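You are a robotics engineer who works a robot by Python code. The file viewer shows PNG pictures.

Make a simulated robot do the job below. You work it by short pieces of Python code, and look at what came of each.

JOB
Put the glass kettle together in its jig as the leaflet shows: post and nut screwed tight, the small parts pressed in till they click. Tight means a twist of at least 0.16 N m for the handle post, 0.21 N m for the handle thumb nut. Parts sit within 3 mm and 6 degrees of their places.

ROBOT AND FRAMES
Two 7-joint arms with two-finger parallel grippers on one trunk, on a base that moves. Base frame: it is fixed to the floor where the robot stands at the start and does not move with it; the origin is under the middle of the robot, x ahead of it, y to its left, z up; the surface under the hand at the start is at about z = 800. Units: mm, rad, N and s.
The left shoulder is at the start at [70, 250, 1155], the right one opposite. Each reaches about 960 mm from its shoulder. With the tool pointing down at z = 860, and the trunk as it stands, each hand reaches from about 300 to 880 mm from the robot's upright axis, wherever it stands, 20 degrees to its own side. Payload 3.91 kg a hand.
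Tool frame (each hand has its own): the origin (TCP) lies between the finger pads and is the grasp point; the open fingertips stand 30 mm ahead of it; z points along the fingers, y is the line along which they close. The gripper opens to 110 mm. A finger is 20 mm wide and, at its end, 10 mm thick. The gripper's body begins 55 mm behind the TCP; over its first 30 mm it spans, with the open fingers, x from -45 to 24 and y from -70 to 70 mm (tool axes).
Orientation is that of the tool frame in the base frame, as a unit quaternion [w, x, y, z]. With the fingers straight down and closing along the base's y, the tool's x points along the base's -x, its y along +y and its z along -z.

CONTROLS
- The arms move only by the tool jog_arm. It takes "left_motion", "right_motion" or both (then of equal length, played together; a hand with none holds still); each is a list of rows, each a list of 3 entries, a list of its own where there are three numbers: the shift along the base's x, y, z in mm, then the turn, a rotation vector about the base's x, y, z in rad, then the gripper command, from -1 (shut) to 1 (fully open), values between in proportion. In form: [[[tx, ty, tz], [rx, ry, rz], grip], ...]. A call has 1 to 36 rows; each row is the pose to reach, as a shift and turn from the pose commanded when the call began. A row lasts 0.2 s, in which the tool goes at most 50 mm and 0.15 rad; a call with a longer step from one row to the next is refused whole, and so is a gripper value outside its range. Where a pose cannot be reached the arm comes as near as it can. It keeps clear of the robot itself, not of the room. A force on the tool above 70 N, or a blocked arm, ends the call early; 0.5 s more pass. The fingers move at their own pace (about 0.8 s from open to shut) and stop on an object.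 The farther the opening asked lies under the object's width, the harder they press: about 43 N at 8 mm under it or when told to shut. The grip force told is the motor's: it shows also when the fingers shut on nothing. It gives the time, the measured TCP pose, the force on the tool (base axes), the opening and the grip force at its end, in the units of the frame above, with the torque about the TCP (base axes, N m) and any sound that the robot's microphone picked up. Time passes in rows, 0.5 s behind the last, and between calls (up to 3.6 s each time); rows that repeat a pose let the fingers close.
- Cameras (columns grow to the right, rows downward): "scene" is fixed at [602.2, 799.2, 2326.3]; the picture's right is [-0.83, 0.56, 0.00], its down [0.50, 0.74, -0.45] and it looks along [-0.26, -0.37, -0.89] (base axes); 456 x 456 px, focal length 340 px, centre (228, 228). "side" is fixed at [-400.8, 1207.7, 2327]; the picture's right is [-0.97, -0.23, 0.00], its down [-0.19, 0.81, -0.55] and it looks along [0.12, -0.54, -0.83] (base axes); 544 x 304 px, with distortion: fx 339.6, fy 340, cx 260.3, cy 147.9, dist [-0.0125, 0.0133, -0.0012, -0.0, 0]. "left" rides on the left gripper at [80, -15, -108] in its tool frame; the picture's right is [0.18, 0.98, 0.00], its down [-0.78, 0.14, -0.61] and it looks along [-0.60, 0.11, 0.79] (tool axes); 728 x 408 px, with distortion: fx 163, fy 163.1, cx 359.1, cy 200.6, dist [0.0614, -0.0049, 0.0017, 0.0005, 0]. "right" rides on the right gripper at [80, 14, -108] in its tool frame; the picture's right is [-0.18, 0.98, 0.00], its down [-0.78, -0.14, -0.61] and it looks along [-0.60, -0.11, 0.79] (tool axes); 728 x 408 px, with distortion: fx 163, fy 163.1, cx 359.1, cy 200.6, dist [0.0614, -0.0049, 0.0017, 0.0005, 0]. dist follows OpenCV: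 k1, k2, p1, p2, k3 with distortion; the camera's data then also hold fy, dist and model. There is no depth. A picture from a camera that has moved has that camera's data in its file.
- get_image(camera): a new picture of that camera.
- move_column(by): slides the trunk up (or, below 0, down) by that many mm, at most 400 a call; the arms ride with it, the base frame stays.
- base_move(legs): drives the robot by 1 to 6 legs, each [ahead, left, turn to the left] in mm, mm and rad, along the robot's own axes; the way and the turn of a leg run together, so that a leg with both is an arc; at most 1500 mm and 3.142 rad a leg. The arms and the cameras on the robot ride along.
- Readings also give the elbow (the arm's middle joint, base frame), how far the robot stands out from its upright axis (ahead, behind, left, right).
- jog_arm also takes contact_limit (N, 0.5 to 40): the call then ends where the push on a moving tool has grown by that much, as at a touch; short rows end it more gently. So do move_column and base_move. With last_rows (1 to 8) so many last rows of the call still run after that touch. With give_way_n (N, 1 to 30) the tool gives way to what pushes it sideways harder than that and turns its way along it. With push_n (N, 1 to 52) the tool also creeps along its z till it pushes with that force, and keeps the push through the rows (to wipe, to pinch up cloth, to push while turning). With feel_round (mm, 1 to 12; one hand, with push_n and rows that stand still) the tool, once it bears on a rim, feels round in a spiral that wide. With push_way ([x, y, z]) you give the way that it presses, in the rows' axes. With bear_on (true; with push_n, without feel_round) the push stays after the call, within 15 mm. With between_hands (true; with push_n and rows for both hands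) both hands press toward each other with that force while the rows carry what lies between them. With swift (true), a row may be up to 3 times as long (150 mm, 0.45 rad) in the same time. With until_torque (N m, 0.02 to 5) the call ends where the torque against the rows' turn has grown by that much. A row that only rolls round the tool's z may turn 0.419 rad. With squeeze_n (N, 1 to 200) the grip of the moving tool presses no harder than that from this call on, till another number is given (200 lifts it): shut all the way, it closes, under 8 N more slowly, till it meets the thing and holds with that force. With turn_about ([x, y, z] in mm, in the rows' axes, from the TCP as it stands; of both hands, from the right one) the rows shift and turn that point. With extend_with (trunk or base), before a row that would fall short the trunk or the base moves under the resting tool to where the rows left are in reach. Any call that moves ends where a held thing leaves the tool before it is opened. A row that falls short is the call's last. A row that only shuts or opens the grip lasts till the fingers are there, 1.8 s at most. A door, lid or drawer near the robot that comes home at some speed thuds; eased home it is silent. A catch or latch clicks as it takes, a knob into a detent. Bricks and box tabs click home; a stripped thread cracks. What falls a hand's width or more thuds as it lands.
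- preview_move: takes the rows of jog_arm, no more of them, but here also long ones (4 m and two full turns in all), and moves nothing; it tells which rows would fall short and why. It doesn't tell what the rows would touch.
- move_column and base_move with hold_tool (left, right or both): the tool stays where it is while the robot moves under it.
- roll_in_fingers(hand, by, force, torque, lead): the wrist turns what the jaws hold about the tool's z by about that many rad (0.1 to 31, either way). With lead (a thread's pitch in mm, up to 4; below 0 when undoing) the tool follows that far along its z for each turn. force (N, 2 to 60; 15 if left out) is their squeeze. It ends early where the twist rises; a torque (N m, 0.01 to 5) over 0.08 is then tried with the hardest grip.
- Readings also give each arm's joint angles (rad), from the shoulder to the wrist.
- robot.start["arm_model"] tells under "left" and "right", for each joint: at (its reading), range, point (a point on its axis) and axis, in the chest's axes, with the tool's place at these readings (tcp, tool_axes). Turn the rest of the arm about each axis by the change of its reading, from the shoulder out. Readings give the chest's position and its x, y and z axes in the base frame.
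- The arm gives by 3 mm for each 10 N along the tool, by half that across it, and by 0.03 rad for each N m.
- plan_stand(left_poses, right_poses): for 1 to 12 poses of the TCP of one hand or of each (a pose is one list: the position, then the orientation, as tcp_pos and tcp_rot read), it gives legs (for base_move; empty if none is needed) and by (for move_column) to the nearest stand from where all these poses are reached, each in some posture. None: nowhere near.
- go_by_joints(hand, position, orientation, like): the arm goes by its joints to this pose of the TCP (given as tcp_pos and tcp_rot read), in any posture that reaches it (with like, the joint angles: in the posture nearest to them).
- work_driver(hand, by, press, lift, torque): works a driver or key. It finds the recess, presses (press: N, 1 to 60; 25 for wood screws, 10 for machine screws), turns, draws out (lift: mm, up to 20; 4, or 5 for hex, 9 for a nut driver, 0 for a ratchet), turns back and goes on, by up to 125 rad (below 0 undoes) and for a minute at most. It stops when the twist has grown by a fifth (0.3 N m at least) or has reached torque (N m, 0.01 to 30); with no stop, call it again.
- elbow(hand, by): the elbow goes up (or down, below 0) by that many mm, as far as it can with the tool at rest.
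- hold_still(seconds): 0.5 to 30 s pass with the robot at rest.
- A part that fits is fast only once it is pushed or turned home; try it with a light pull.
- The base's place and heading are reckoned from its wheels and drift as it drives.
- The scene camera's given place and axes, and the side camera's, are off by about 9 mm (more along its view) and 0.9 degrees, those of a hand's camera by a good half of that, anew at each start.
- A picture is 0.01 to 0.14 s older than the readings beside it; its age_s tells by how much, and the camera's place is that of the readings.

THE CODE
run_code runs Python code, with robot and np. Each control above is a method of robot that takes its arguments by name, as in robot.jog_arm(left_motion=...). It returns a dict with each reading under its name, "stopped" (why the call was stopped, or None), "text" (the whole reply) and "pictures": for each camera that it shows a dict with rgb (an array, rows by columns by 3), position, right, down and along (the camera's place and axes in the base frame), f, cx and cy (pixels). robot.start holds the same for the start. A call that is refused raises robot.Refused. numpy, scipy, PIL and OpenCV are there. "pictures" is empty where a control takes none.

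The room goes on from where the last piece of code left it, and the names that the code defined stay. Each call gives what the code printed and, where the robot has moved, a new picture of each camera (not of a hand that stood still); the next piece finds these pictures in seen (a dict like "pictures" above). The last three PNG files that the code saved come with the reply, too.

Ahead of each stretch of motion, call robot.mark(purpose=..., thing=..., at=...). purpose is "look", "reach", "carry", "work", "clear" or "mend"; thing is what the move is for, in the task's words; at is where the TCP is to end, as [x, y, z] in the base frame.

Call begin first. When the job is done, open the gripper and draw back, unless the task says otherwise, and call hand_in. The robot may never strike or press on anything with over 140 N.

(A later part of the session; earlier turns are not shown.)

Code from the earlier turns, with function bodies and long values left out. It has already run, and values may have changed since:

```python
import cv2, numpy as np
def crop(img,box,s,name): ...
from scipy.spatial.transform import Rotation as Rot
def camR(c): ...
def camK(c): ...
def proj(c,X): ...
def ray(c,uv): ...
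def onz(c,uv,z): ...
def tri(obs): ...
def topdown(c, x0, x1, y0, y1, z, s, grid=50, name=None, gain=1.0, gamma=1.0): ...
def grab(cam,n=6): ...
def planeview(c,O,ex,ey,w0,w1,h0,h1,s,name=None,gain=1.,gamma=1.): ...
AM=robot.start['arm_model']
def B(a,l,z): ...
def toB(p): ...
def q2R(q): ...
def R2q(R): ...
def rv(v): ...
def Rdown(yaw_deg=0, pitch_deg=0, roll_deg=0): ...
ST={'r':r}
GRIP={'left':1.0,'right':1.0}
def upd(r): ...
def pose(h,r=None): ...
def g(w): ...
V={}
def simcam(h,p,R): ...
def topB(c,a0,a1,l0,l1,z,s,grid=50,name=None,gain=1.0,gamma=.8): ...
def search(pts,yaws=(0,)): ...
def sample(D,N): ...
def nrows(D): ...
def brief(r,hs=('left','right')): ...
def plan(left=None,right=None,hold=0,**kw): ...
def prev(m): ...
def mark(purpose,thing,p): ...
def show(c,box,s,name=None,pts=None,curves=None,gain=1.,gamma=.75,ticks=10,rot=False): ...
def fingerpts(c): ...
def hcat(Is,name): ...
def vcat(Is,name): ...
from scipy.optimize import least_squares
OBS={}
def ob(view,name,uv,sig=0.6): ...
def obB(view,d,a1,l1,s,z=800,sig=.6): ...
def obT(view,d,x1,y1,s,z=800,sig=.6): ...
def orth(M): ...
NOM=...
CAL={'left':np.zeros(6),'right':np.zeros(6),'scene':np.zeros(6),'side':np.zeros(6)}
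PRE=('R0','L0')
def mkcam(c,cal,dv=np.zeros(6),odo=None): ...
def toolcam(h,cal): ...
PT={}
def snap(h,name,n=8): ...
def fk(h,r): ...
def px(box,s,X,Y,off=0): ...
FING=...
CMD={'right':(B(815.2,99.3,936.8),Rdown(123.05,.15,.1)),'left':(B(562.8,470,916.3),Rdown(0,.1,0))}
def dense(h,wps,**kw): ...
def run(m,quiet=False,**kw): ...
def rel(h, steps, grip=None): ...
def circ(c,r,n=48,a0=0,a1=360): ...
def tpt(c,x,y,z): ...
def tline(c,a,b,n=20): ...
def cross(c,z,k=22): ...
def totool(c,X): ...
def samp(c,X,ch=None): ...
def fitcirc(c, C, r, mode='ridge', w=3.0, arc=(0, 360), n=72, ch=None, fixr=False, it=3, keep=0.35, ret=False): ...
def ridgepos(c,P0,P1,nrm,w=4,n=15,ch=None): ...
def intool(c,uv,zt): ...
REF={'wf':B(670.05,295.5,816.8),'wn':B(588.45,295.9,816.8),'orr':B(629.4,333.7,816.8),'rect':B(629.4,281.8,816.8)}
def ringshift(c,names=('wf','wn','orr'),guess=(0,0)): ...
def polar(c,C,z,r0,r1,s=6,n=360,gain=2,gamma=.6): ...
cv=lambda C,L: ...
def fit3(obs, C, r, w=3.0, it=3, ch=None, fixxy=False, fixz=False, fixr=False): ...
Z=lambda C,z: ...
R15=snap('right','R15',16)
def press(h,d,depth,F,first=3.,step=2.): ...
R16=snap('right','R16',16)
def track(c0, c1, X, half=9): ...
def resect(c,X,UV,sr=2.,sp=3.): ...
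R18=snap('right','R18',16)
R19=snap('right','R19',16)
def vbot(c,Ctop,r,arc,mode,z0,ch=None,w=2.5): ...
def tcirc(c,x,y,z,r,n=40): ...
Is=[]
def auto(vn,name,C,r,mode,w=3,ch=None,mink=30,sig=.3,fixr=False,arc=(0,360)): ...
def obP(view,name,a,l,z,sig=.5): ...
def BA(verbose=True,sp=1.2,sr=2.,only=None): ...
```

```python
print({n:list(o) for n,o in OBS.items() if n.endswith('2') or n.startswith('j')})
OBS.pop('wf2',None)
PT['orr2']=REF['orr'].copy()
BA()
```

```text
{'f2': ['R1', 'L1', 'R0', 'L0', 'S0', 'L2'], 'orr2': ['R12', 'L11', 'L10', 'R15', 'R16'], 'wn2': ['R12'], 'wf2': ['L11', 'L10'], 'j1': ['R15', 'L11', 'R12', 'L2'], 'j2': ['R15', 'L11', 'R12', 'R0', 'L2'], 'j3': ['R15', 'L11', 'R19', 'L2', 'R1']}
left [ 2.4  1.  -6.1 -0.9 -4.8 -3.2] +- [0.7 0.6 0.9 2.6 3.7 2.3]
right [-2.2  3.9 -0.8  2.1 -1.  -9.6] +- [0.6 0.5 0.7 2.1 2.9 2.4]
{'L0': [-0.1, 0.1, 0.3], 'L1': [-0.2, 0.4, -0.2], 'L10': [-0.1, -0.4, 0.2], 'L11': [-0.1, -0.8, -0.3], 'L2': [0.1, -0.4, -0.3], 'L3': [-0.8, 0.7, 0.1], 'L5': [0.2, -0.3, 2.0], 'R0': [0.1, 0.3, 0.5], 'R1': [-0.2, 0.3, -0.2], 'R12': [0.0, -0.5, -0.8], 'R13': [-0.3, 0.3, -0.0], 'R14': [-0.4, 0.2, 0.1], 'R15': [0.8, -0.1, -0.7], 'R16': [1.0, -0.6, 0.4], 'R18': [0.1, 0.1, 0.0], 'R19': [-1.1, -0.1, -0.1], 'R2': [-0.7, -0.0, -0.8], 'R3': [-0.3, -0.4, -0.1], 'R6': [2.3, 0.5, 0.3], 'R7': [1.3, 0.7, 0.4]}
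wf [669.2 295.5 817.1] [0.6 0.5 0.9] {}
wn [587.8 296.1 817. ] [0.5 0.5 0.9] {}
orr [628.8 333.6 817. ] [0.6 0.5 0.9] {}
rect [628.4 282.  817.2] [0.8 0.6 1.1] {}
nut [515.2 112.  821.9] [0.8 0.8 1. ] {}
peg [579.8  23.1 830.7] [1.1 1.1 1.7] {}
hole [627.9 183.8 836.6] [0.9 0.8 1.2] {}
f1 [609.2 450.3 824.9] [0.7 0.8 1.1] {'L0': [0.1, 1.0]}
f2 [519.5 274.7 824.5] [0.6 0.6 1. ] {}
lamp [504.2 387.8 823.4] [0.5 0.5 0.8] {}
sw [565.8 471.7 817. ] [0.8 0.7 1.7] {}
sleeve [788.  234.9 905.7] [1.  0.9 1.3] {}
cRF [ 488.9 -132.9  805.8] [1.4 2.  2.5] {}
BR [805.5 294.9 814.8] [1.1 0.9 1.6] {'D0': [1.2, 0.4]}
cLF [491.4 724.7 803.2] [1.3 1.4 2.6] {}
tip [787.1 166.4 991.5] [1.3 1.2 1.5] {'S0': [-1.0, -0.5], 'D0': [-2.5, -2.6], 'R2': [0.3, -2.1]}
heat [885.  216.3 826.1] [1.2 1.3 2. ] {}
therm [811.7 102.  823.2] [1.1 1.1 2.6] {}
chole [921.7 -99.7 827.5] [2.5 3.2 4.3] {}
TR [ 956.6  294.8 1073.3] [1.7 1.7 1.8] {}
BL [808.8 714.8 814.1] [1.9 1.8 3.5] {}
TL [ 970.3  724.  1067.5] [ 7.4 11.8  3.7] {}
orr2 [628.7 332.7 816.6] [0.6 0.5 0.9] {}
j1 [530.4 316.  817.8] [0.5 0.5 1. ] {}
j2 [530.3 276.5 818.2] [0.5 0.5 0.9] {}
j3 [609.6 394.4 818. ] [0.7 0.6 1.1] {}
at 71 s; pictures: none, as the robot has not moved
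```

```python
mark("work","near fuse (small part)",pose('right')[0]+B(2,0,-6))
r=run(rel('right',[(1,1,3),(2,2.2,3),(2,2.2,1),(2,2.2,-1),(2,2.2,-3),(2,2.2,-5),(2,2.2,-7),(2,2.2,-9)]),contact_limit=4);R20=snap('right','R20',16)
X=[PT['nut'],PT['lamp'],PT['f1'],PT['j1'],PT['j2'],PT['j3'],PT['peg']]
def truemove(c0,c1,X):
    uv=track(c0,c1,X);d,n,e=resect(c1,X,uv);c1['dv']=d;c1.update({k:v for k,v in mkcam(c1,CAL[c1['hand']],d).items() if k in('position','right','down','along')})
    print('true tcp',toB(c1['tcp']+d[:3]).round(2),'was',toB(c0['tcp']+c0.get('dv',np.zeros(6))[:3]).round(2),n,round(e,2))
truemove(V['R18'],R20,X)
hcat([show(c,(338,158,370,198),13,gamma=.6,gain=1.5) for c in(R16,R18,R19,R20)],'a.png')
```

```text
right B [587.  298.2 851.8] ypr [ 0.16  0.21 -0.14] F [-0.3 -0.1 -0.1] M [-0.01 -0.01  0.01] w 13.0 43.0 q [1.187, 0.314, -1.464, 1.906, 1.213, -1.676, 1.546] elb [ 552.  -70. 1013.]
t: 72.6 | right joints allow a turn about the tool's z of: [1.571, -4.538] | stopped in row 7 (right hand): the force on the tool changed by as much as was asked; the commanded pose now lies on the row's line, as far along as the tool got | stopped: stopped in row 7 (right hand): the force on the tool changed by as much as was asked; the commanded pose now lies on the row's line, as far along as the tool got | chest z 1155.3
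true tcp [586.51 297.66 852.48] was [585.27 295.4  850.63] 7 0.13
at 73 s; pictures: scene, side, a.png
```

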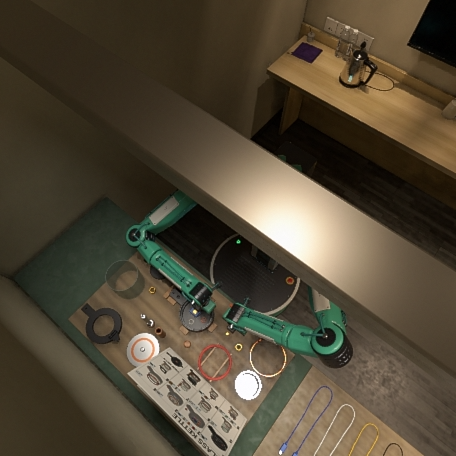

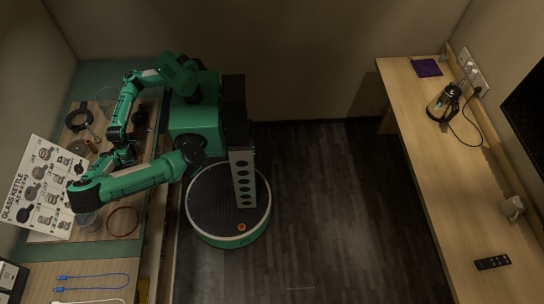

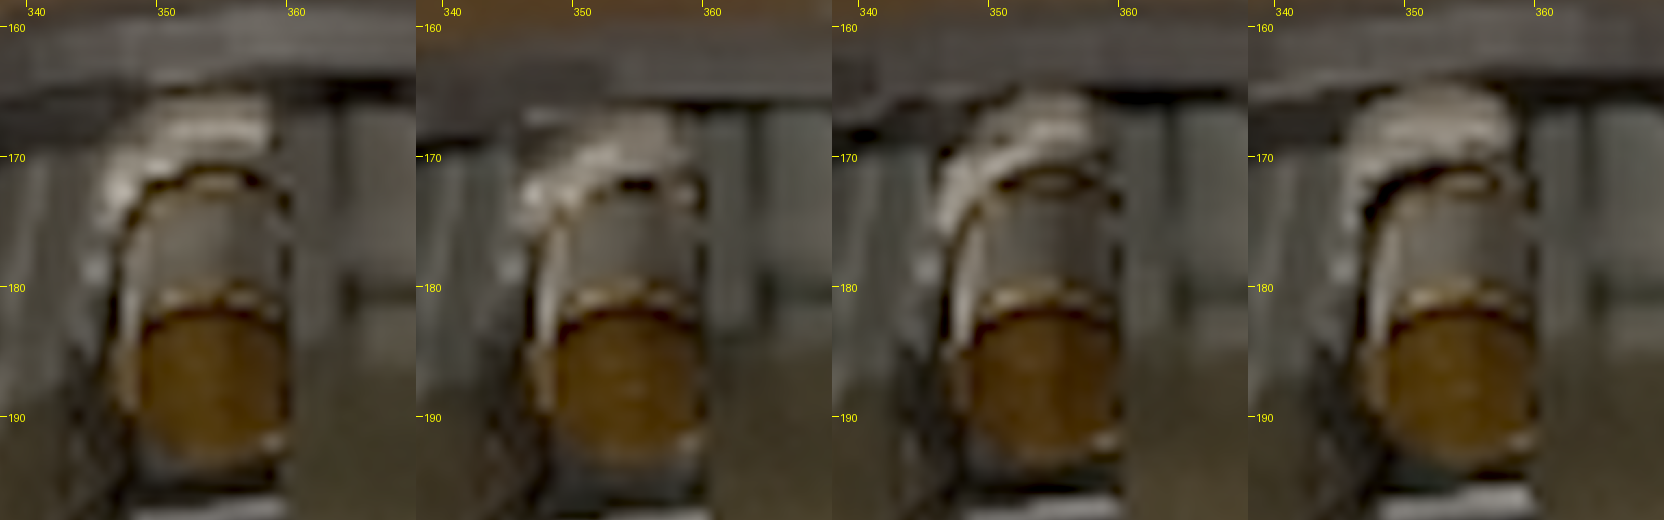

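```python
mark("work","near fuse (small part)",pose('right')[0]+B(0,-2.2,-2))
r=run(rel('right',[(0,-1.2,1.5),(0,-2.4,1.5)]+[(0,-2.4,-z) for z in(0,2,4,6,8,10,12,14,16,18)]),contact_limit=25);R21=snap('right','R21',16)
truemove(R20,R21,X)
hcat([show(c,(338,158,370,198),10,gamma=.6,gain=1.5) for c in(R16,R18,R20,R21)],'a.png')
```

```text
right B [586.2 297.  850.9] ypr [ 0.16  0.1  -0.13] F [ 0.7 -1.6  2.3] M [-0.01  0.04  0.  ] w 13.1 42.9 q [1.182, 0.314, -1.463, 1.902, 1.21, -1.676, 1.541] elb [ 553.  -73. 1013.]
t: 75.2 | right joints allow a turn about the tool's z of: [1.571, -4.538] | stopped in row 11 (right hand): the force on the tool changed by as much as was asked; the commanded pose now lies on the row's line, as far along as the tool got | stopped: stopped in row 11 (right hand): the force on the tool changed by as much as was asked; the commanded pose now lies on the row's line, as far along as the tool got | chest z 1155.1
true tcp [586.71 296.8  850.98] was [586.51 297.66 852.48] 7 0.22
at 75 s; pictures: scene, side, a.png
```

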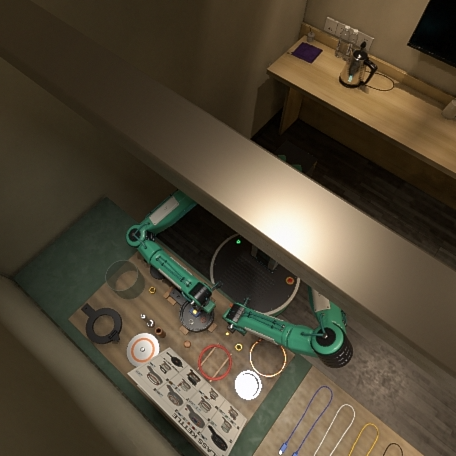

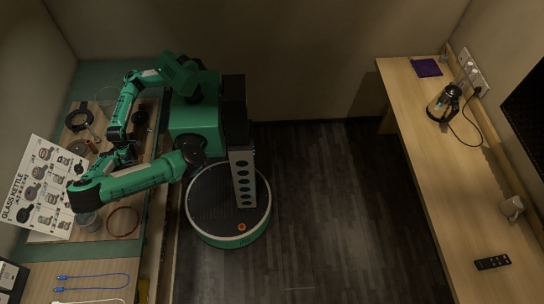

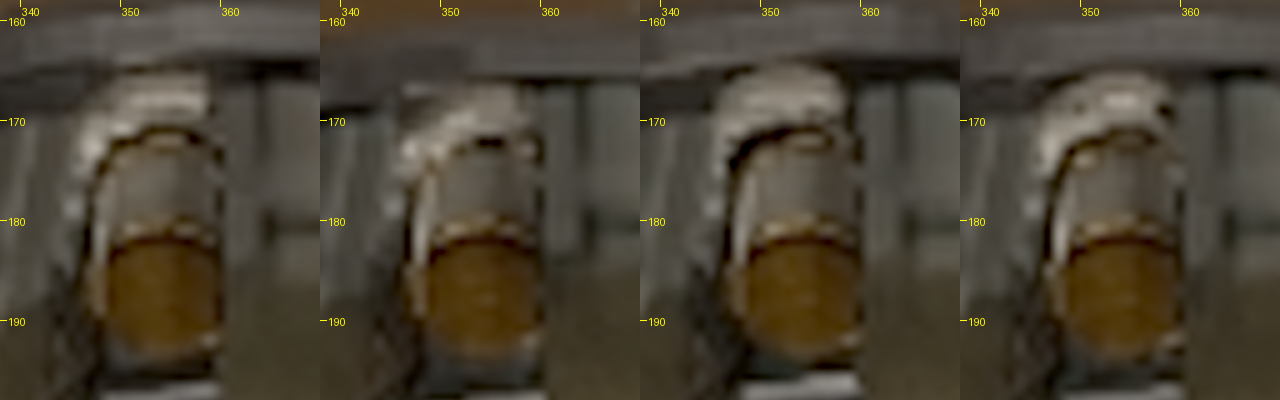

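```python
hcat([topB(V[k],605,655,130,200,836.6,7,grid=10,gain=2.5,gamma=.6) for k in('R0','L2','R15')],'a.png')
for k in('R0','L2','R15'):print(toB(V[k]['position']).round(0))
```

```text
[ 423.  -37. 1253.]
[ 479.  455. 1030.]
[509. 313. 967.]
at 75 s; pictures: a.png
```

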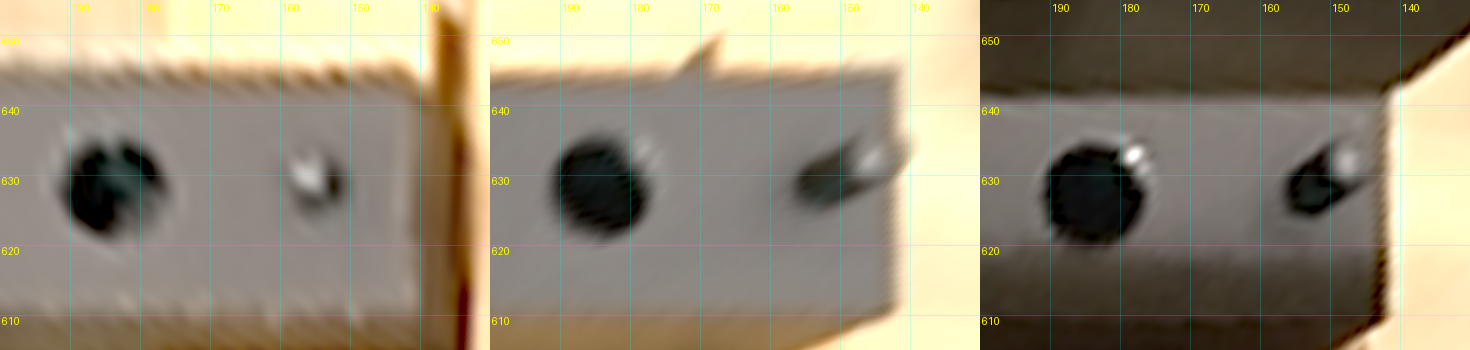

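```python
def both(mL=None,mR=None,dl=0,dr=0):
    # join two single-hand plans, with delays in rows
    L=[[[0,0,0],[0,0,0],GRIP['left']]]*dl+mL['left_motion'];R=[[[0,0,0],[0,0,0],GRIP['right']]]*dr+mR['right_motion']
    n=max(len(L),len(R));return {'left_motion':L+[L[-1]]*(n-len(L)),'right_motion':R+[R[-1]]*(n-len(R))}
mark("clear","near fuse (small part)",B(640,10,1045))
r=run(rel('right',[(0,0,0)],g(21)),quiet=True)
p0=CMD['right'][0];tL=B(628.5,153.3,897)
mR=plan(right=[(p0+B(0,0,75),None,None,32),(B(610,130,1030),Rdown(30),g(30)),(B(660,-20,1055),Rdown(55),g(36))],blend=[35,60])
mL=plan(left=[(B(590,400,935),Rdown(0)),(B(628.5,153.3,935),None),(tL,None,None,25)],blend=[50,25])
m=both(mL,mR,dl=5);p=prev(m)
if 'every row' in p['text']:
    mark("carry","red switch (small part)",tL)
    r=run(m);L12=snap('left','L12',16)
    hcat([show(L12,(320,130,420,210),8,gamma=.55,gain=1.5,curves=[tcirc(L12,0,0,33.3,9),tcirc(L12,0,0,22.5,9)]),topB(L12,600,660,130,200,836.6,9,grid=10,gain=2.5,gamma=.6)],'a.png')
```

```text
15 rows: left hand would fall short: row 7, 8, 9, 10, 11, 12, 13, 14, 15 (row 7: joint 1, 2 at its end (1 is at the shoulder); short by 9.0 mm and 0.0 rad; the last pose is in reach with the trunk moved by -200.0 mm; with extend_with the robot looks for a place from which the rows are in reach)
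at 76 s; pictures: scene, right, side
```

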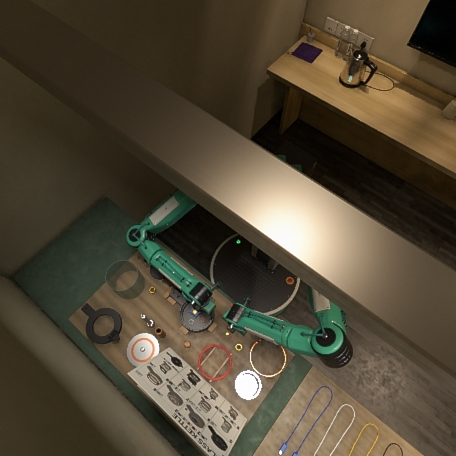

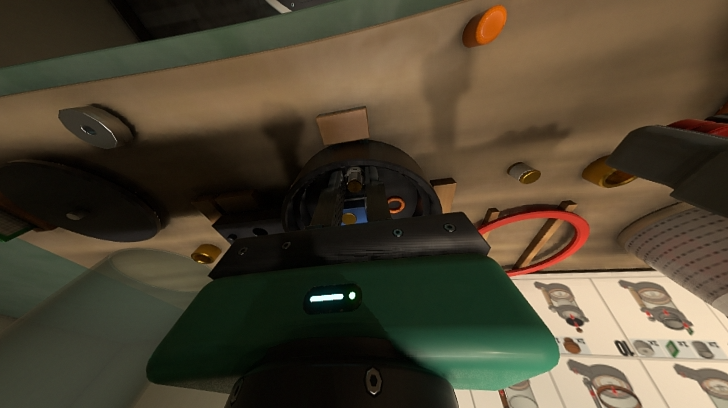

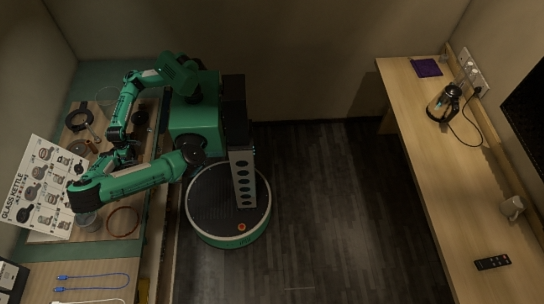

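```python
def fkq(h,q,r=None):
    rr=dict(r or ST['r']);rr[h+'_joint angles']=list(q);p,R=fk(h,rr);return p+[2.6,2.9,-1.4],R
def elbowq(h,q):
    A=AM[h];T=np.eye(4);r=ST['r']
    for qq,q0,p,ax in list(zip(q,A['at'],A['point'],A['axis']))[:3]:
        ax=np.array(ax)/np.linalg.norm(ax);R=rv(ax*(qq-q0));M=np.eye(4);M[:3,:3]=R;M[:3,3]=p-R@p;T=T@M
    return orth(np.array(r['chest axes']).T)@(T[:3,:3]@A['point'][3]+T[:3,3])+r['chest position']
def ik(h,p,R,q0,w=.5):
    rg=np.array(AM[h]['range']);q0=np.clip(q0,rg[:,0]+.02,rg[:,1]-.02)
    def f(q):
        P_,R_=fkq(h,q);return np.r_[P_-p,300*Rot.from_matrix(R_@R.T).as_rotvec(),w*(q-q0)]
    s=least_squares(f,q0,bounds=(rg[:,0]+.01,rg[:,1]-.01));return s.x,float(np.linalg.norm(s.fun[:6]))
for tg in[(600,400,1040),(628,153,897),(629,334,850),(504,388,842),(575,720,850),(715,600,930)]:
    q,e=ik('left',B(*tg),Rdown(0),np.array([1.5,.35,-1.3,1.9,1.5,-1.6,1.5]));print(tg,q.round(2),round(e,1),toB(elbowq('left',q)).round(0))
mL=plan(left=[(B(570,460,1045),Rdown(0))])
m=both(mL,mR,dl=2);p=prev(m)
if 'every row' in p['text']:
    mark("clear","near fuse (small part)",B(660,-20,1055));r=run(m)
```

```text
(600, 400, 1040) [ 1.53  0.63 -1.31  2.08  1.66 -1.79  1.46] 0.0 [ 536.  754. 1148.]
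(628, 153, 897) [ 1.38  0.02 -1.53  1.56  1.38 -1.6   1.54] 0.0 [ 593.  520. 1080.]
(629, 334, 850) [ 1.29  0.47 -1.55  1.89  1.3  -1.55  1.43] 0.0 [ 554.  695. 1056.]
(504, 388, 842) [ 1.22  0.64 -1.6   2.29  1.2  -1.57  1.66] 0.0 [ 513.  756. 1040.]
(575, 720, 850) [ 1.23  1.42 -1.53  2.07  1.38 -1.34  0.67] 0.0 [ 279.  927. 1131.]
(715, 600, 930) [ 1.37  0.97 -1.4   1.78  1.46 -1.6   0.81] 0.0 [ 442.  851. 1112.]
12 rows: every row is in reach
left B [ 568.8  456.7 1043.3] ypr [ 0.04 -0.1   0.13] F [0.3 0.  0. ] M [0.   0.04 0.01] w 17.0 42.5 q [-0.778, 2.457, 0.895, 2.211, 2.009, -1.159, 1.236] elb [ 434.  774. 1373.]
right B [ 661.5  -20.4 1053. ] ypr [5.488e+01 4.000e-02 2.500e-01] F [ 0.5 -1.3 -0.2] M [-0.02 -0.02  0.03] w 35.6 0.3 q [1.506, 1.002, -1.248, 1.925, 1.632, -1.831, -0.04] elb [ 423. -292. 1149.]
t: 79.9 | left joints allow a turn about the tool's z of: [4.363, -1.745] | right joints allow a turn about the tool's z of: [2.967, -2.967] | stopped: None | chest z 1155.8
at 80 s; pictures: scene, right, left, side
```

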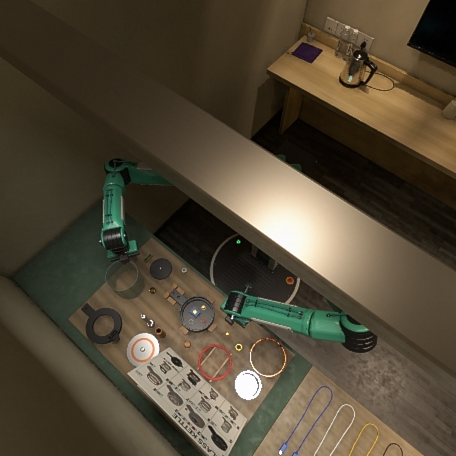

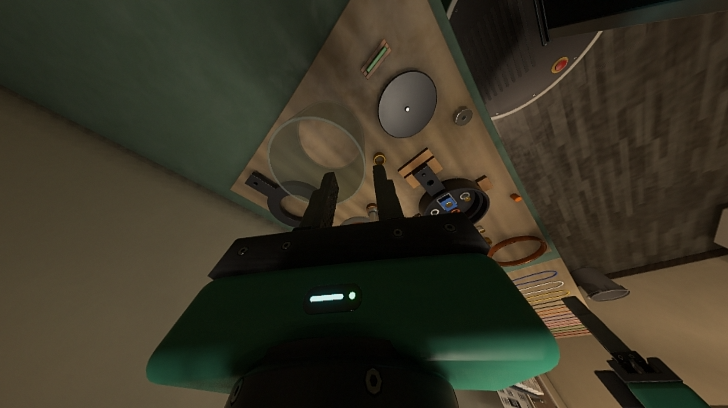

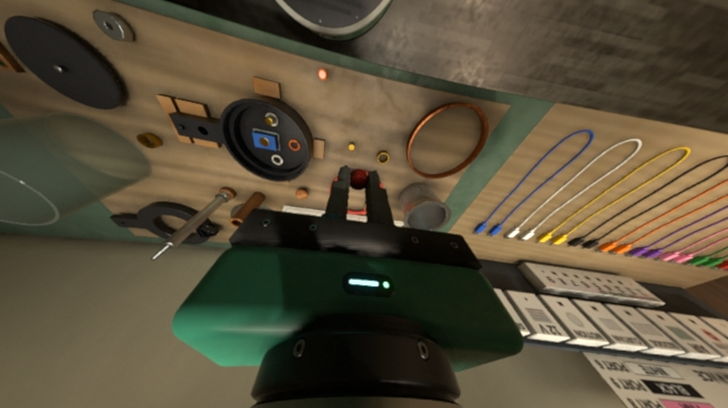

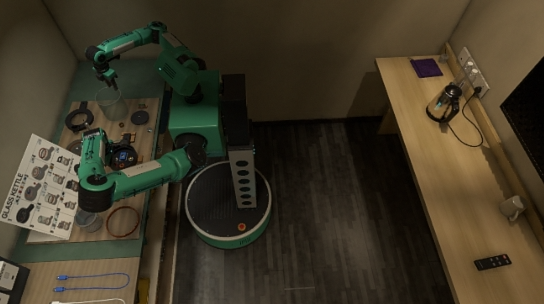

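```python
R22=snap('right','R22',12);L13=snap('left','L13',12)
tg=B(600,350,1040);q,e=ik('left',tg,Rdown(0),np.array([1.6,.5,-1.4,2.0,1.6,-1.7,1.5]));print(q.round(2),e)
q0=np.array(ST['r']['left_joint angles'])
print([toB(fkq('left',q0+(q-q0)*s)[0]).round(0).tolist() for s in np.linspace(0,1,7)])
mark("carry","red switch (small part)",tg)
try:
    r=upd(robot.go_by_joints(hand='left',position=tg.tolist(),orientation=R2q(Rdown(0)),like=q.tolist()));brief(r,['left'])
    CMD['left']=((tg+pose('left')[0])/2,Rdown(0))
except robot.Refused as ex: print('refused',ex)
```

```text
[ 1.6   0.52 -1.39  2.02  1.68 -1.73  1.52] 7.650493736305414e-05
[[569.0, 458.0, 1044.0], [589.0, 619.0, 1089.0], [569.0, 703.0, 1070.0], [575.0, 681.0, 1019.0], [604.0, 577.0, 997.0], [614.0, 447.0, 1015.0], [600.0, 350.0, 1040.0]]
refused it found no way there; nothing moved
at 80 s; pictures: scene, side
```

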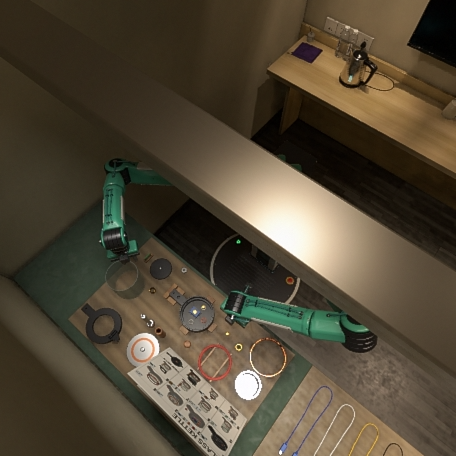

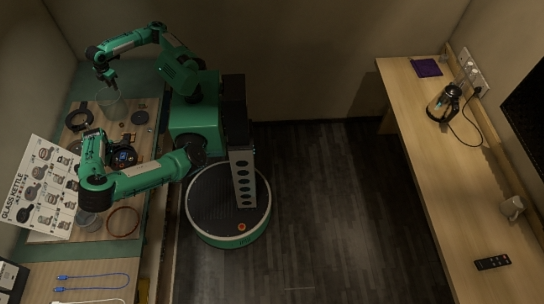

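```python
P0=pose('left')[0];res=[]
for a in(520,570,620):
  for l in(400,450,500,550,600):
    for z in(1000,1040):
      for j1 in(1.0,1.3,1.6):
        tg=B(a,l,z);q,e=ik('left',tg,Rdown(0),np.array([j1,.7,-1.2,2.0,1.6,-1.7,1.3]),w=.5)
        path=np.array([fkq('left',q0+(q-q0)*s)[0] for s in np.linspace(0,1,15)])
        d=tg-P0;t=np.clip((path-P0)@d/(d@d),0,1);dev=np.linalg.norm(path-P0-t[:,None]*d,axis=1).max();sink=min(z,P0[2])-path[:,2].min()
        L=np.linalg.norm(np.diff(path,axis=0),axis=1).sum()+np.linalg.norm(tg-B(628,153,935))
        if e<.5 and dev<185 and sink<42:res.append((round(L),a,l,z,round(dev),round(sink),q.round(2).tolist()))
res.sort();print(*res[:8],sep='\n')
```

```text
(858, 520, 550, 1040, 146, 13, [1.26, 1.08, -0.96, 2.37, 1.72, -1.91, 1.29])
(861, 520, 550, 1040, 148, 12, [1.38, 1.11, -1.09, 2.37, 1.73, -1.84, 1.28])
(865, 520, 550, 1000, 157, 6, [1.18, 1.1, -1.01, 2.39, 1.61, -1.84, 1.26])
(865, 520, 550, 1040, 150, 12, [1.51, 1.13, -1.24, 2.37, 1.75, -1.78, 1.26])
(868, 520, 550, 1000, 159, 6, [1.31, 1.13, -1.15, 2.39, 1.63, -1.77, 1.25])
(872, 520, 550, 1000, 162, 6, [1.44, 1.15, -1.3, 2.39, 1.64, -1.71, 1.25])
(880, 520, 600, 1040, 111, 6, [1.23, 1.24, -0.93, 2.36, 1.72, -1.87, 1.11])
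(888, 520, 600, 1000, 123, 1, [1.15, 1.26, -0.99, 2.38, 1.62, -1.78, 1.09])
at 80 s; pictures: none, as the robot has not moved
```

```python
tg=B(520,550,1040);q=[1.38,1.11,-1.09,2.37,1.73,-1.84,1.28]
mark("carry","red switch (small part)",tL)
try:
    r=upd(robot.go_by_joints(hand='left',position=tg.tolist(),orientation=R2q(Rdown(0)),like=q));brief(r,['left'])
    CMD['left']=(tg*.65+pose('left')[0]*.35,Rdown(0))
    m=plan(left=[(B(628.5,153.3,950),Rdown(0)),(tL,None,None,22)],blend=25);p=prev(m)
    if 'every row' in p['text']:
        r=run(m);L12=snap('left','L12',16)
        hcat([show(L12,(320,130,420,210),8,gamma=.55,gain=1.5,curves=[tcirc(L12,0,0,33.3,9),tcirc(L12,0,0,22.5,9)]),topB(L12,600,660,130,200,836.6,9,grid=10,gain=2.5,gamma=.6)],'a.png')
except robot.Refused as ex: print('refused',ex)
```

```text
refused it found no way there; nothing moved
at 80 s; pictures: scene, side
```

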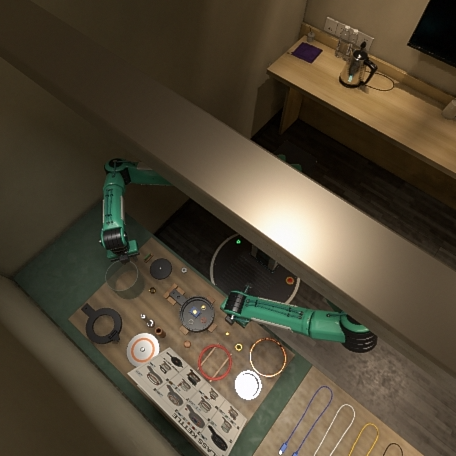

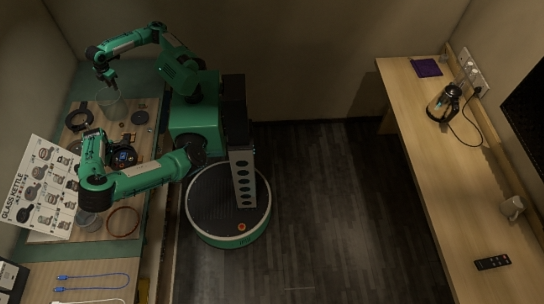

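```python
def pathinfo(q):
    F=[fkq('left',q0+(np.array(q)-q0)*s) for s in np.linspace(0,1,9)]
    return [(toB(p).round(0).tolist(),round(float(np.degrees(np.arccos(-R[2,2]))))) for p,R in F]
print(pathinfo(q))
for tg in[(520,650,1060),(500,750,1080)]:
    q1,e=ik('left',B(*tg),Rdown(0),np.array([1.0,1.4,-.7,2.2,1.7,-1.9,1.0]));print(q1.round(2),pathinfo(q1))
for yw in(0,-30,30):
    m=plan(left=[(B(628.5,153.3,950),Rdown(yw)),(tL,None,None,22)],blend=25);p=prev(m)
```

```text
code61:4: RuntimeWarning: invalid value encountered in arccos
  return [(toB(p).round(0).tolist(),round(float(np.degrees(np.arccos(-R[2,2]))))) for p,R in F]
Traceback (most recent call last):
  File "code61", line 5, in <module>
    print(pathinfo(q))
          ~~~~~~~~^^^
  File "code61", line 4, in pathinfo
    return [(toB(p).round(0).tolist(),round(float(np.degrees(np.arccos(-R[2,2]))))) for p,R in F]
                                      ~~~~~^^^^^^^^^^^^^^^^^^^^^^^^^^^^^^^^^^^^^^^
ValueError: cannot convert float NaN to integer
at 80 s; pictures: none, as the robot has not moved
```

```python
def pathinfo(q):
    F=[fkq('left',q0+(np.array(q)-q0)*s) for s in np.linspace(0,1,9)]
    return [(toB(p).round(0).tolist(),round(float(np.degrees(np.arccos(np.clip(-R[2,2],-1,1)))))) for p,R in F]
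print(pathinfo(q))
for tg in[(520,650,1060),(500,750,1080)]:
    q1,e=ik('left',B(*tg),Rdown(0),np.array([1.0,1.4,-.7,2.2,1.7,-1.9,1.0]));print(q1.round(2),pathinfo(q1))
for yw in(0,):
    m=plan(left=[(B(628.5,153.3,950),Rdown(yw)),(tL,None,None,22)],blend=25);p=prev(m)
```

```text
[([569.0, 458.0, 1044.0], 0), ([574.0, 562.0, 1078.0], 6), ([554.0, 640.0, 1093.0], 7), ([528.0, 685.0, 1086.0], 5), ([510.0, 695.0, 1065.0], 5), ([506.0, 676.0, 1042.0], 9), ([511.0, 638.0, 1030.0], 10), ([518.0, 592.0, 1030.0], 8), ([523.0, 551.0, 1041.0], 0)]
[ 1.05  1.33 -0.68  2.3   1.74 -1.93  0.96] [([569.0, 458.0, 1044.0], 0), ([577.0, 549.0, 1078.0], 6), ([563.0, 623.0, 1101.0], 9), ([540.0, 677.0, 1107.0], 8), ([518.0, 708.0, 1099.0], 6), ([505.0, 716.0, 1082.0], 3), ([503.0, 705.0, 1067.0], 2), ([509.0, 681.0, 1058.0], 2), ([520.0, 650.0, 1060.0], 0)]
[ 1.04  1.66 -0.72  2.2   1.81 -1.8   0.59] [([569.0, 458.0, 1044.0], 0), ([582.0, 542.0, 1079.0], 7), ([575.0, 617.0, 1108.0], 11), ([555.0, 679.0, 1126.0], 12), ([530.0, 724.0, 1129.0], 11), ([510.0, 752.0, 1120.0], 8), ([497.0, 764.0, 1105.0], 5), ([495.0, 762.0, 1090.0], 2), ([500.0, 750.0, 1080.0], 0)]
11 rows: left hand would fall short: row 3, 4, 5, 6, 7, 8, 9, 10, 11 (row 3: joint 1, 2 at its end (1 is at the shoulder); short by 27.0 mm and 0.0 rad; another posture of the arm reaches the last pose; with extend_with the robot looks for a place from which the rows are in reach)
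at 80 s; pictures: scene, side
```

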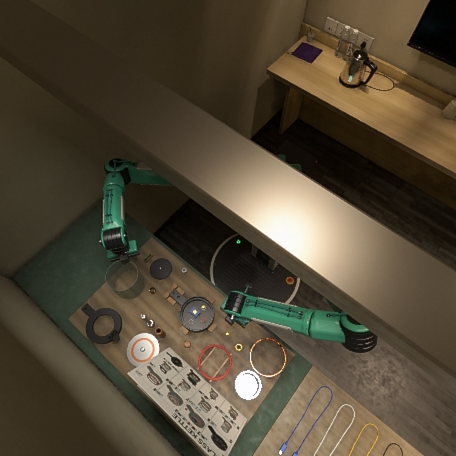

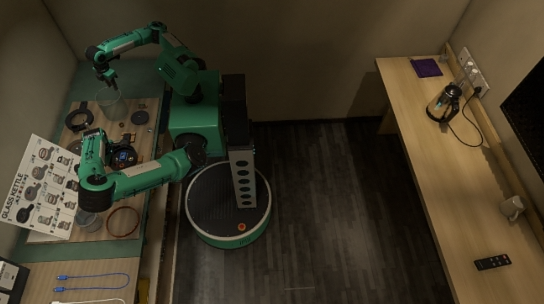

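```python
ok=False
for tg,j in[((620,200,1040),[1.6,.2,-1.4,1.7,1.6,-1.7,1.5]),((600,550,1060),[1.3,1.0,-1.0,2.1,1.7,-1.8,1.2]),((600,650,1060),[1.2,1.3,-.9,2.0,1.7,-1.8,1.0]),((520,650,1060),[1.0,1.4,-.7,2.2,1.7,-1.9,1.0]),((560,750,1080),[1.2,1.5,-.9,2.0,1.7,-1.8,.7])]:
    q1,e=ik('left',B(*tg),Rdown(0),np.array(j))
    try:
        r=upd(robot.go_by_joints(hand='left',position=B(*tg).tolist(),orientation=R2q(Rdown(0)),like=q1.tolist()));brief(r,['left']);ok=True
        CMD['left']=(B(*tg)*.65+pose('left')[0]*.35,Rdown(0));break
    except robot.Refused as ex: print(tg,q1.round(2),'refused',ex)
```

```text
(620, 200, 1040) [ 1.61  0.13 -1.41  1.69  1.62 -1.72  1.58] refused it found no way there; nothing moved
(600, 550, 1060) [ 1.36  0.98 -1.04  2.13  1.67 -1.93  1.15] refused it found no way there; nothing moved
(600, 650, 1060) [ 1.26  1.2  -0.93  2.08  1.65 -1.93  0.87] refused it found no way there; nothing moved
left B [ 520.4  651.  1060.9] ypr [ 0.16 -0.23  0.03] F [0.5 0.2 1.1] M [-0.02  0.02  0.03] w 17.0 42.9 q [1.031, 1.326, -0.66, 2.304, 1.738, -1.939, 0.96] elb [ 303.  921. 1115.]
t: 84.9 | stopped: None | chest z 1157.9
at 85 s; pictures: scene, left, side
```

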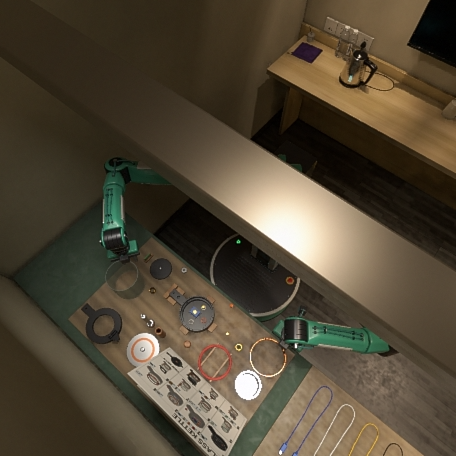

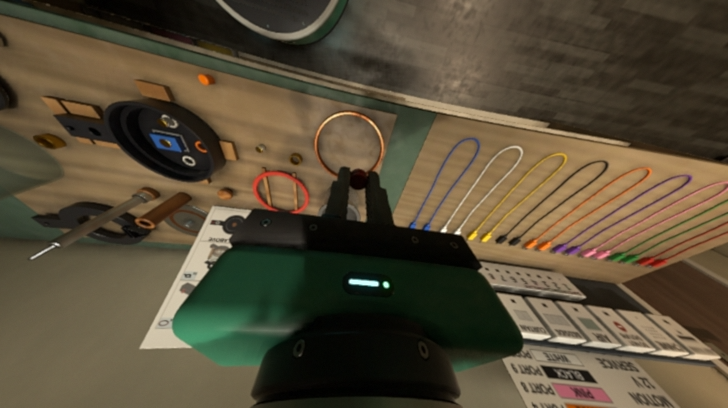

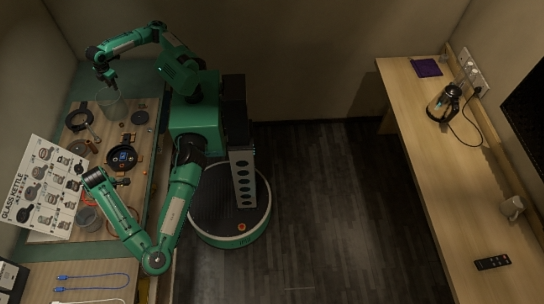

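```python
L14=snap('left','L14',12)
m=plan(left=[(B(628.5,153.3,945),Rdown(0)),(tL,None,None,22)],blend=24);p=prev(m)
if 'every row' in p['text']:
    mark("carry","red switch (small part)",tL)
    r=run(m);L12=snap('left','L12',16)
    hcat([show(L12,(320,130,420,210),8,gamma=.55,gain=1.5,curves=[tcirc(L12,0,0,33.3,9),tcirc(L12,0,0,22.5,9)]),topB(L12,600,660,130,200,836.6,9,grid=10,gain=2.5,gamma=.6)],'a.png')
```

```text
15 rows: every row is in reach
left B [630.4 151.  897.9] ypr [ 0.16 -0.23  0.03] F [-0.3  0.3  0. ] M [-0.02 -0.02 -0.03] w 17.0 42.6 q [1.36, 0.021, -1.503, 1.557, 1.358, -1.628, 1.531] elb [ 592.  523. 1071.]
t: 88.4 | left joints allow a turn about the tool's z of: [4.538, -1.571] | stopped: None | chest z 1155.0
at 88 s; pictures: scene, left, side, a.png
```

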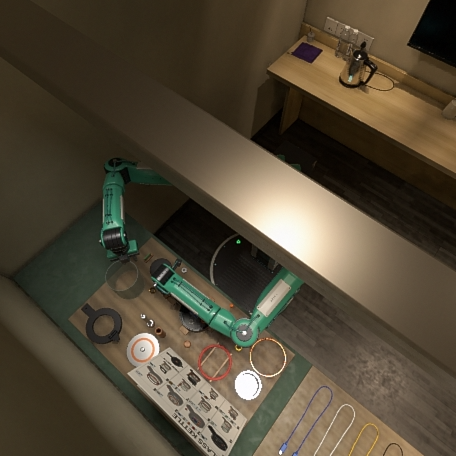

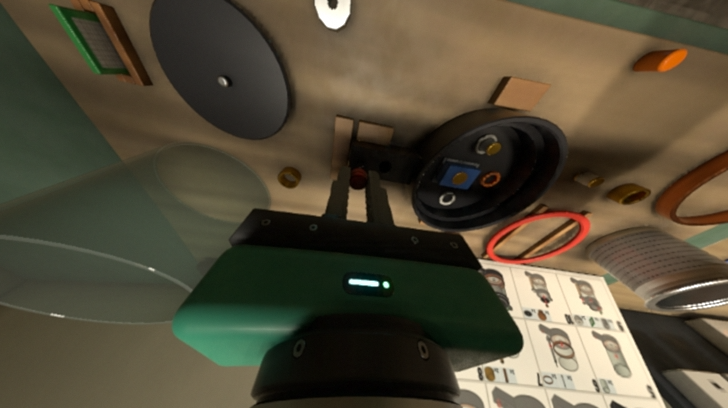

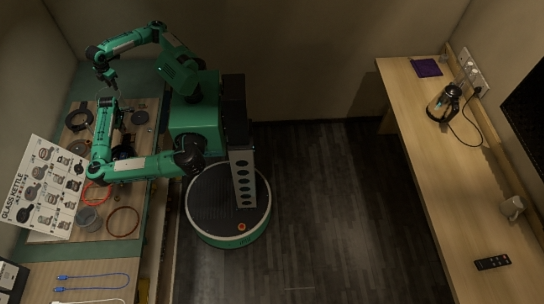

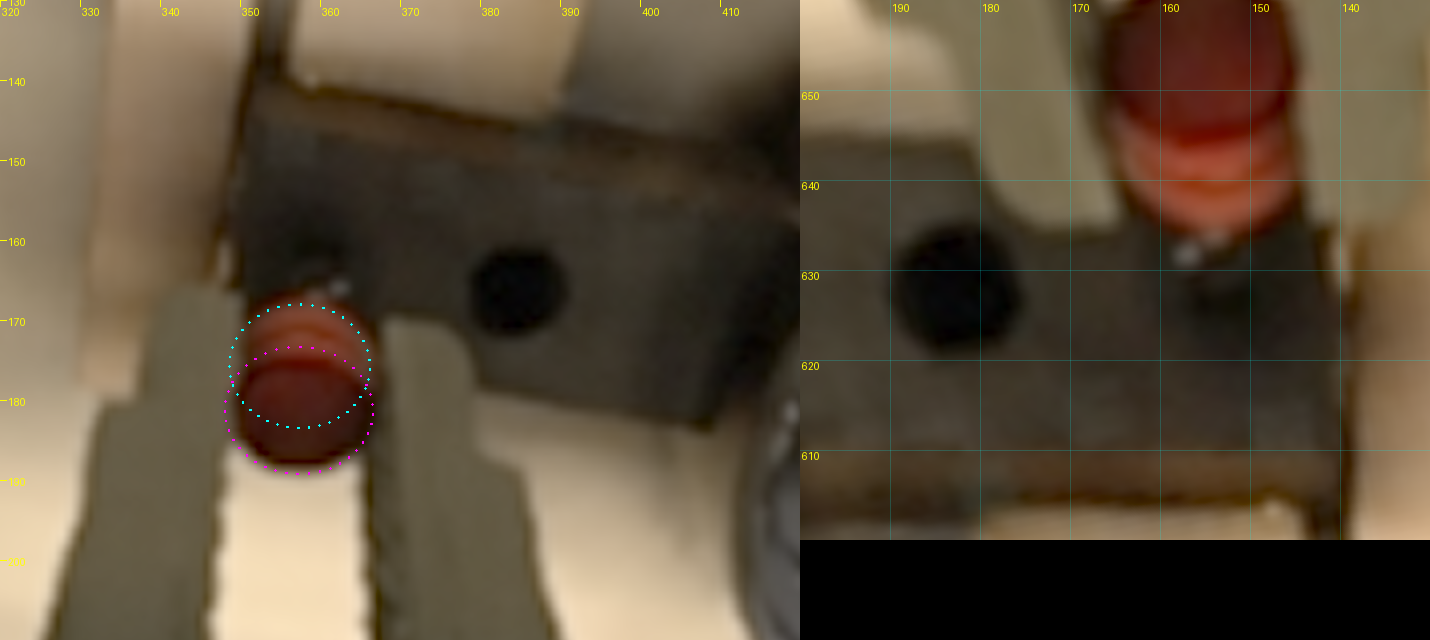

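```python
C,rr,k,e=fitcirc(L12,B(628,182.6,836.6),7,'up',w=2.5);print(toB(C),rr,k)
r=run(rel('left',[(-1.6,1.2,-9),(-1.6,1.2,-16),(-1.6,1.2,-19)]));L15=snap('left','L15',16)
C,rr,k,e=fitcirc(L15,B(628,182.6,836.6),6.9,'up',w=3,fixr=True,arc=(60,260));print(toB(C),rr,k)
print('need',toB(C+B(0,-30.4,0)-tpt(L15,.6,0,34)).round(2))
show(L15,(335,145,405,200),9,'a.png',gamma=.55,gain=1.5,curves=[tcirc(L15,0,0,33.3,9),circ(C,6.9)])
```

```text
[627.89316696 182.67015312 836.6       ] 7.618401864578821 69
left B [627.2 152.9 879.2] ypr [ 0.16 -0.23  0.03] F [ 0.3 -0.7  0.1] M [0.01 0.01 0.01] w 17.0 43.0 q [1.333, 0.023, -1.522, 1.555, 1.332, -1.609, 1.531] elb [ 587.  520. 1064.]
t: 89.4 | left joints allow a turn about the tool's z of: [4.538, -1.571] | stopped: None | chest z 1155.0
[626.60173123 184.46619099 836.6       ] 6.9 58
need [ 0.1   1.14 -8.6 ]
at 89 s; pictures: scene, left, side, a.png
```

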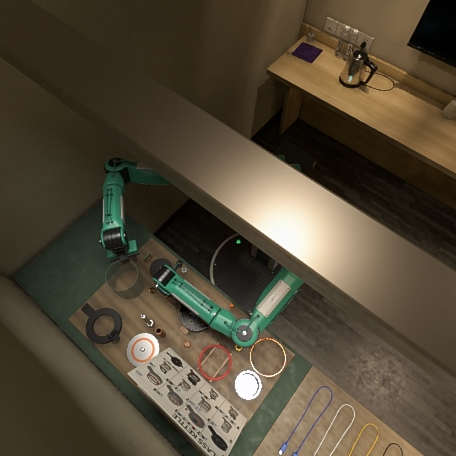

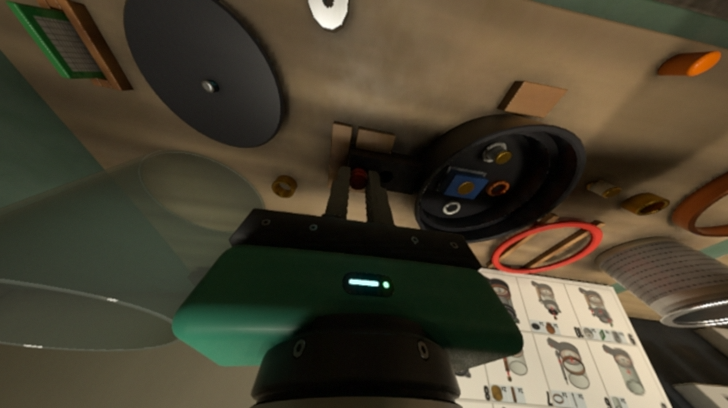

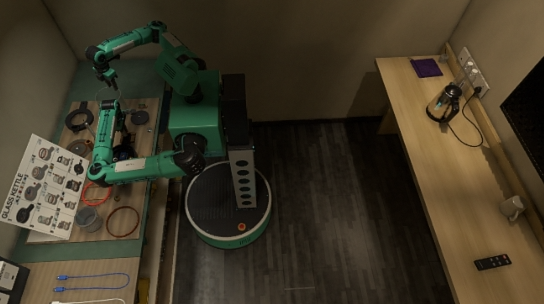

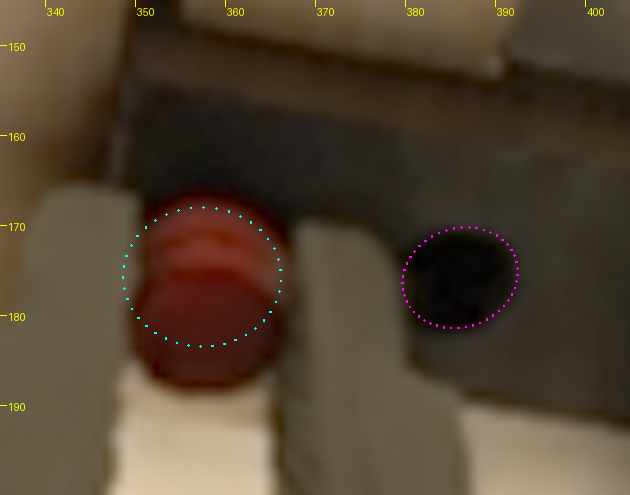

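```python
mark("work","red switch (small part)",pose('left')[0]+B(.4,.6,-9))
r=press('left',(.4,.6),27,25);L16=snap('left','L16',16)
XL=[PT['peg'],PT['j1'],PT['j2'],PT['lamp'],REF['wf'],REF['orr'],B(586,184,818),B(586,140,818)]
truemove(L15,L16,XL)
show(L16,(335,145,405,200),9,'a.png',gamma=.55,gain=1.5,curves=[tcirc(L16,0,0,33.3,9)])
```

```text
left B [627.2 152.5 869.2] ypr [ 0.16 -0.11  0.02] F [1.1 0.6 0.6] M [ 0.02 -0.07  0.01] w 17.0 42.9 q [1.316, 0.026, -1.529, 1.552, 1.314, -1.599, 1.527] elb [ 585.  526. 1054.]
t: 92.1 | left joints allow a turn about the tool's z of: [4.538, -1.745] | stopped in row 11 (left hand): the force on the tool changed by as much as was asked; the commanded pose now lies on the row's line, as far along as the tool got | stopped: stopped in row 11 (left hand): the force on the tool changed by as much as was asked; the commanded pose now lies on the row's line, as far along as the tool got | chest z 1154.6
true tcp [627.66 154.13 868.85] was [627.24 152.91 879.2 ] 7 0.06
at 92 s; pictures: scene, left, side, a.png
```

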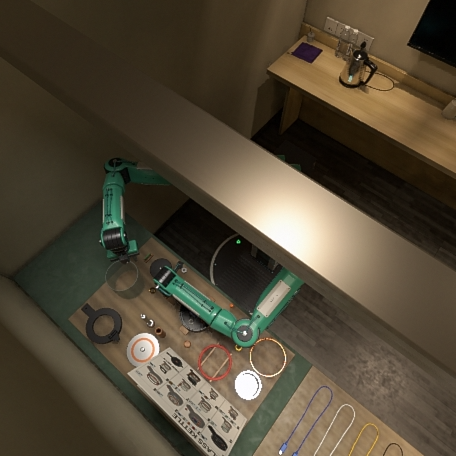

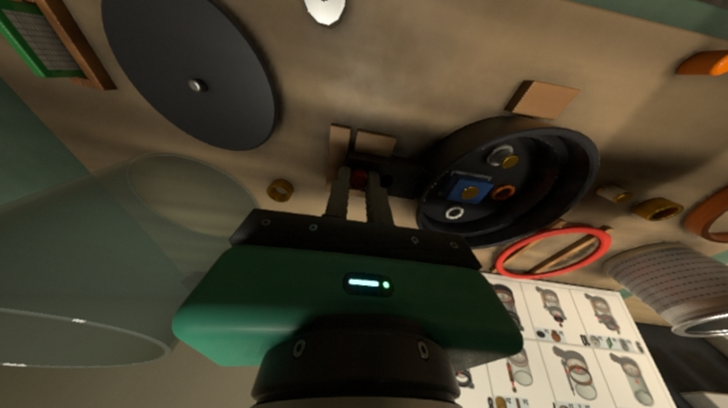

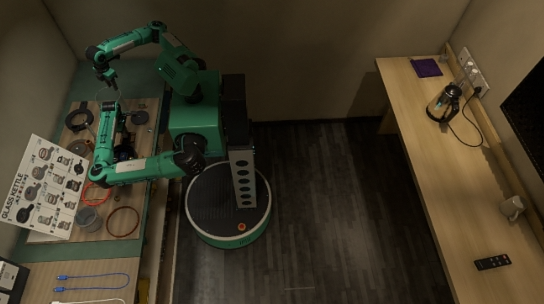

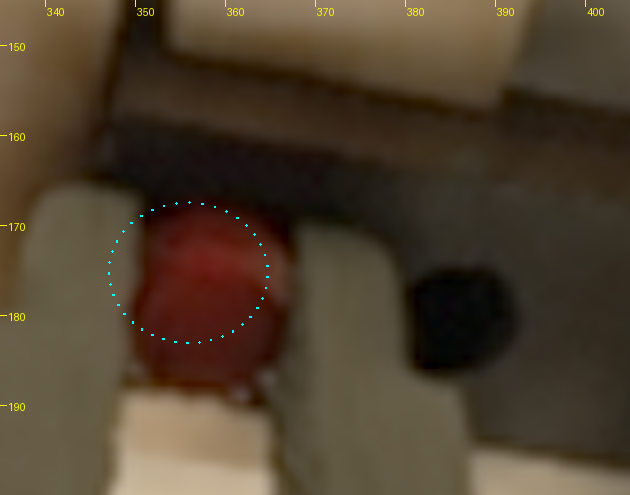

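```python
def truemove(c0,c1,X,pr=True):
    uv=track(c0,c1,X);d,n,e=resect(c1,X,uv);setdv(c1,d)
    if pr:print('true tcp',toB(c1['tcp']).round(2),'was',toB(c0['tcp']).round(2),n,round(e,2))
def setdv(c1,d):
    c1['tcp']=c1['tcp']+d[:3];c1['Rt']=rv(d[3:]*1e-3)@c1['Rt'];c1['dv']=np.zeros(6)
    c1.update({k:v for k,v in mkcam(c1,CAL[c1['hand']]).items() if k in('position','right','down','along')})
setdv(L16,L16['dv'])
print([l for l in r['text'].split('\n') if not l.startswith(('left_','right_'))])
r=run(rel('left',[(0,0,2.5),(0,0,4),(0,0,4),(0,0,4),(0,0,4)]));print(r['left_mean force']);L17=snap('left','L17',16)
truemove(L16,L17,XL)
hcat([show(c,(335,145,405,200),8,gamma=.55,gain=1.5) for c in(L16,L17)],'a.png')
```

```text
['t: 92.1', "left joints allow a turn about the tool's z of: [4.538, -1.745]", 'trunk travel left (down, up): [-591.0, 349.0]', 'robot x, y, heading: [42.5, 311.0, 0.267]', 'stands out: [596.0, 290.0, 312.0, 658.0]', 'chest position: [50.7, 310.0, 1154.6]', 'chest axes: [[0.965, 0.2622, -0.0038], [-0.2622, 0.965, 0.0014], [0.0041, -0.0004, 1.0]]', "stopped in row 11 (left hand): the force on the tool changed by as much as was asked; the commanded pose now lies on the row's line, as far along as the tool got"]
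left B [627.  153.3 872.5] ypr [ 0.16 -0.1   0.13] F [0.8 1.3 0.1] M [ 0.01 -0.02  0.03] w 17.0 43.0 q [1.321, 0.024, -1.524, 1.553, 1.318, -1.606, 1.529] elb [ 589.  524. 1059.]
t: 93.2 | left joints allow a turn about the tool's z of: [4.538, -1.571] | stopped: None | chest z 1155.0
[0.96, 1.55, -0.54]
true tcp [626.89 154.77 872.69] was [627.66 154.13 868.85] 8 0.84
at 93 s; pictures: scene, left, side, a.png
```

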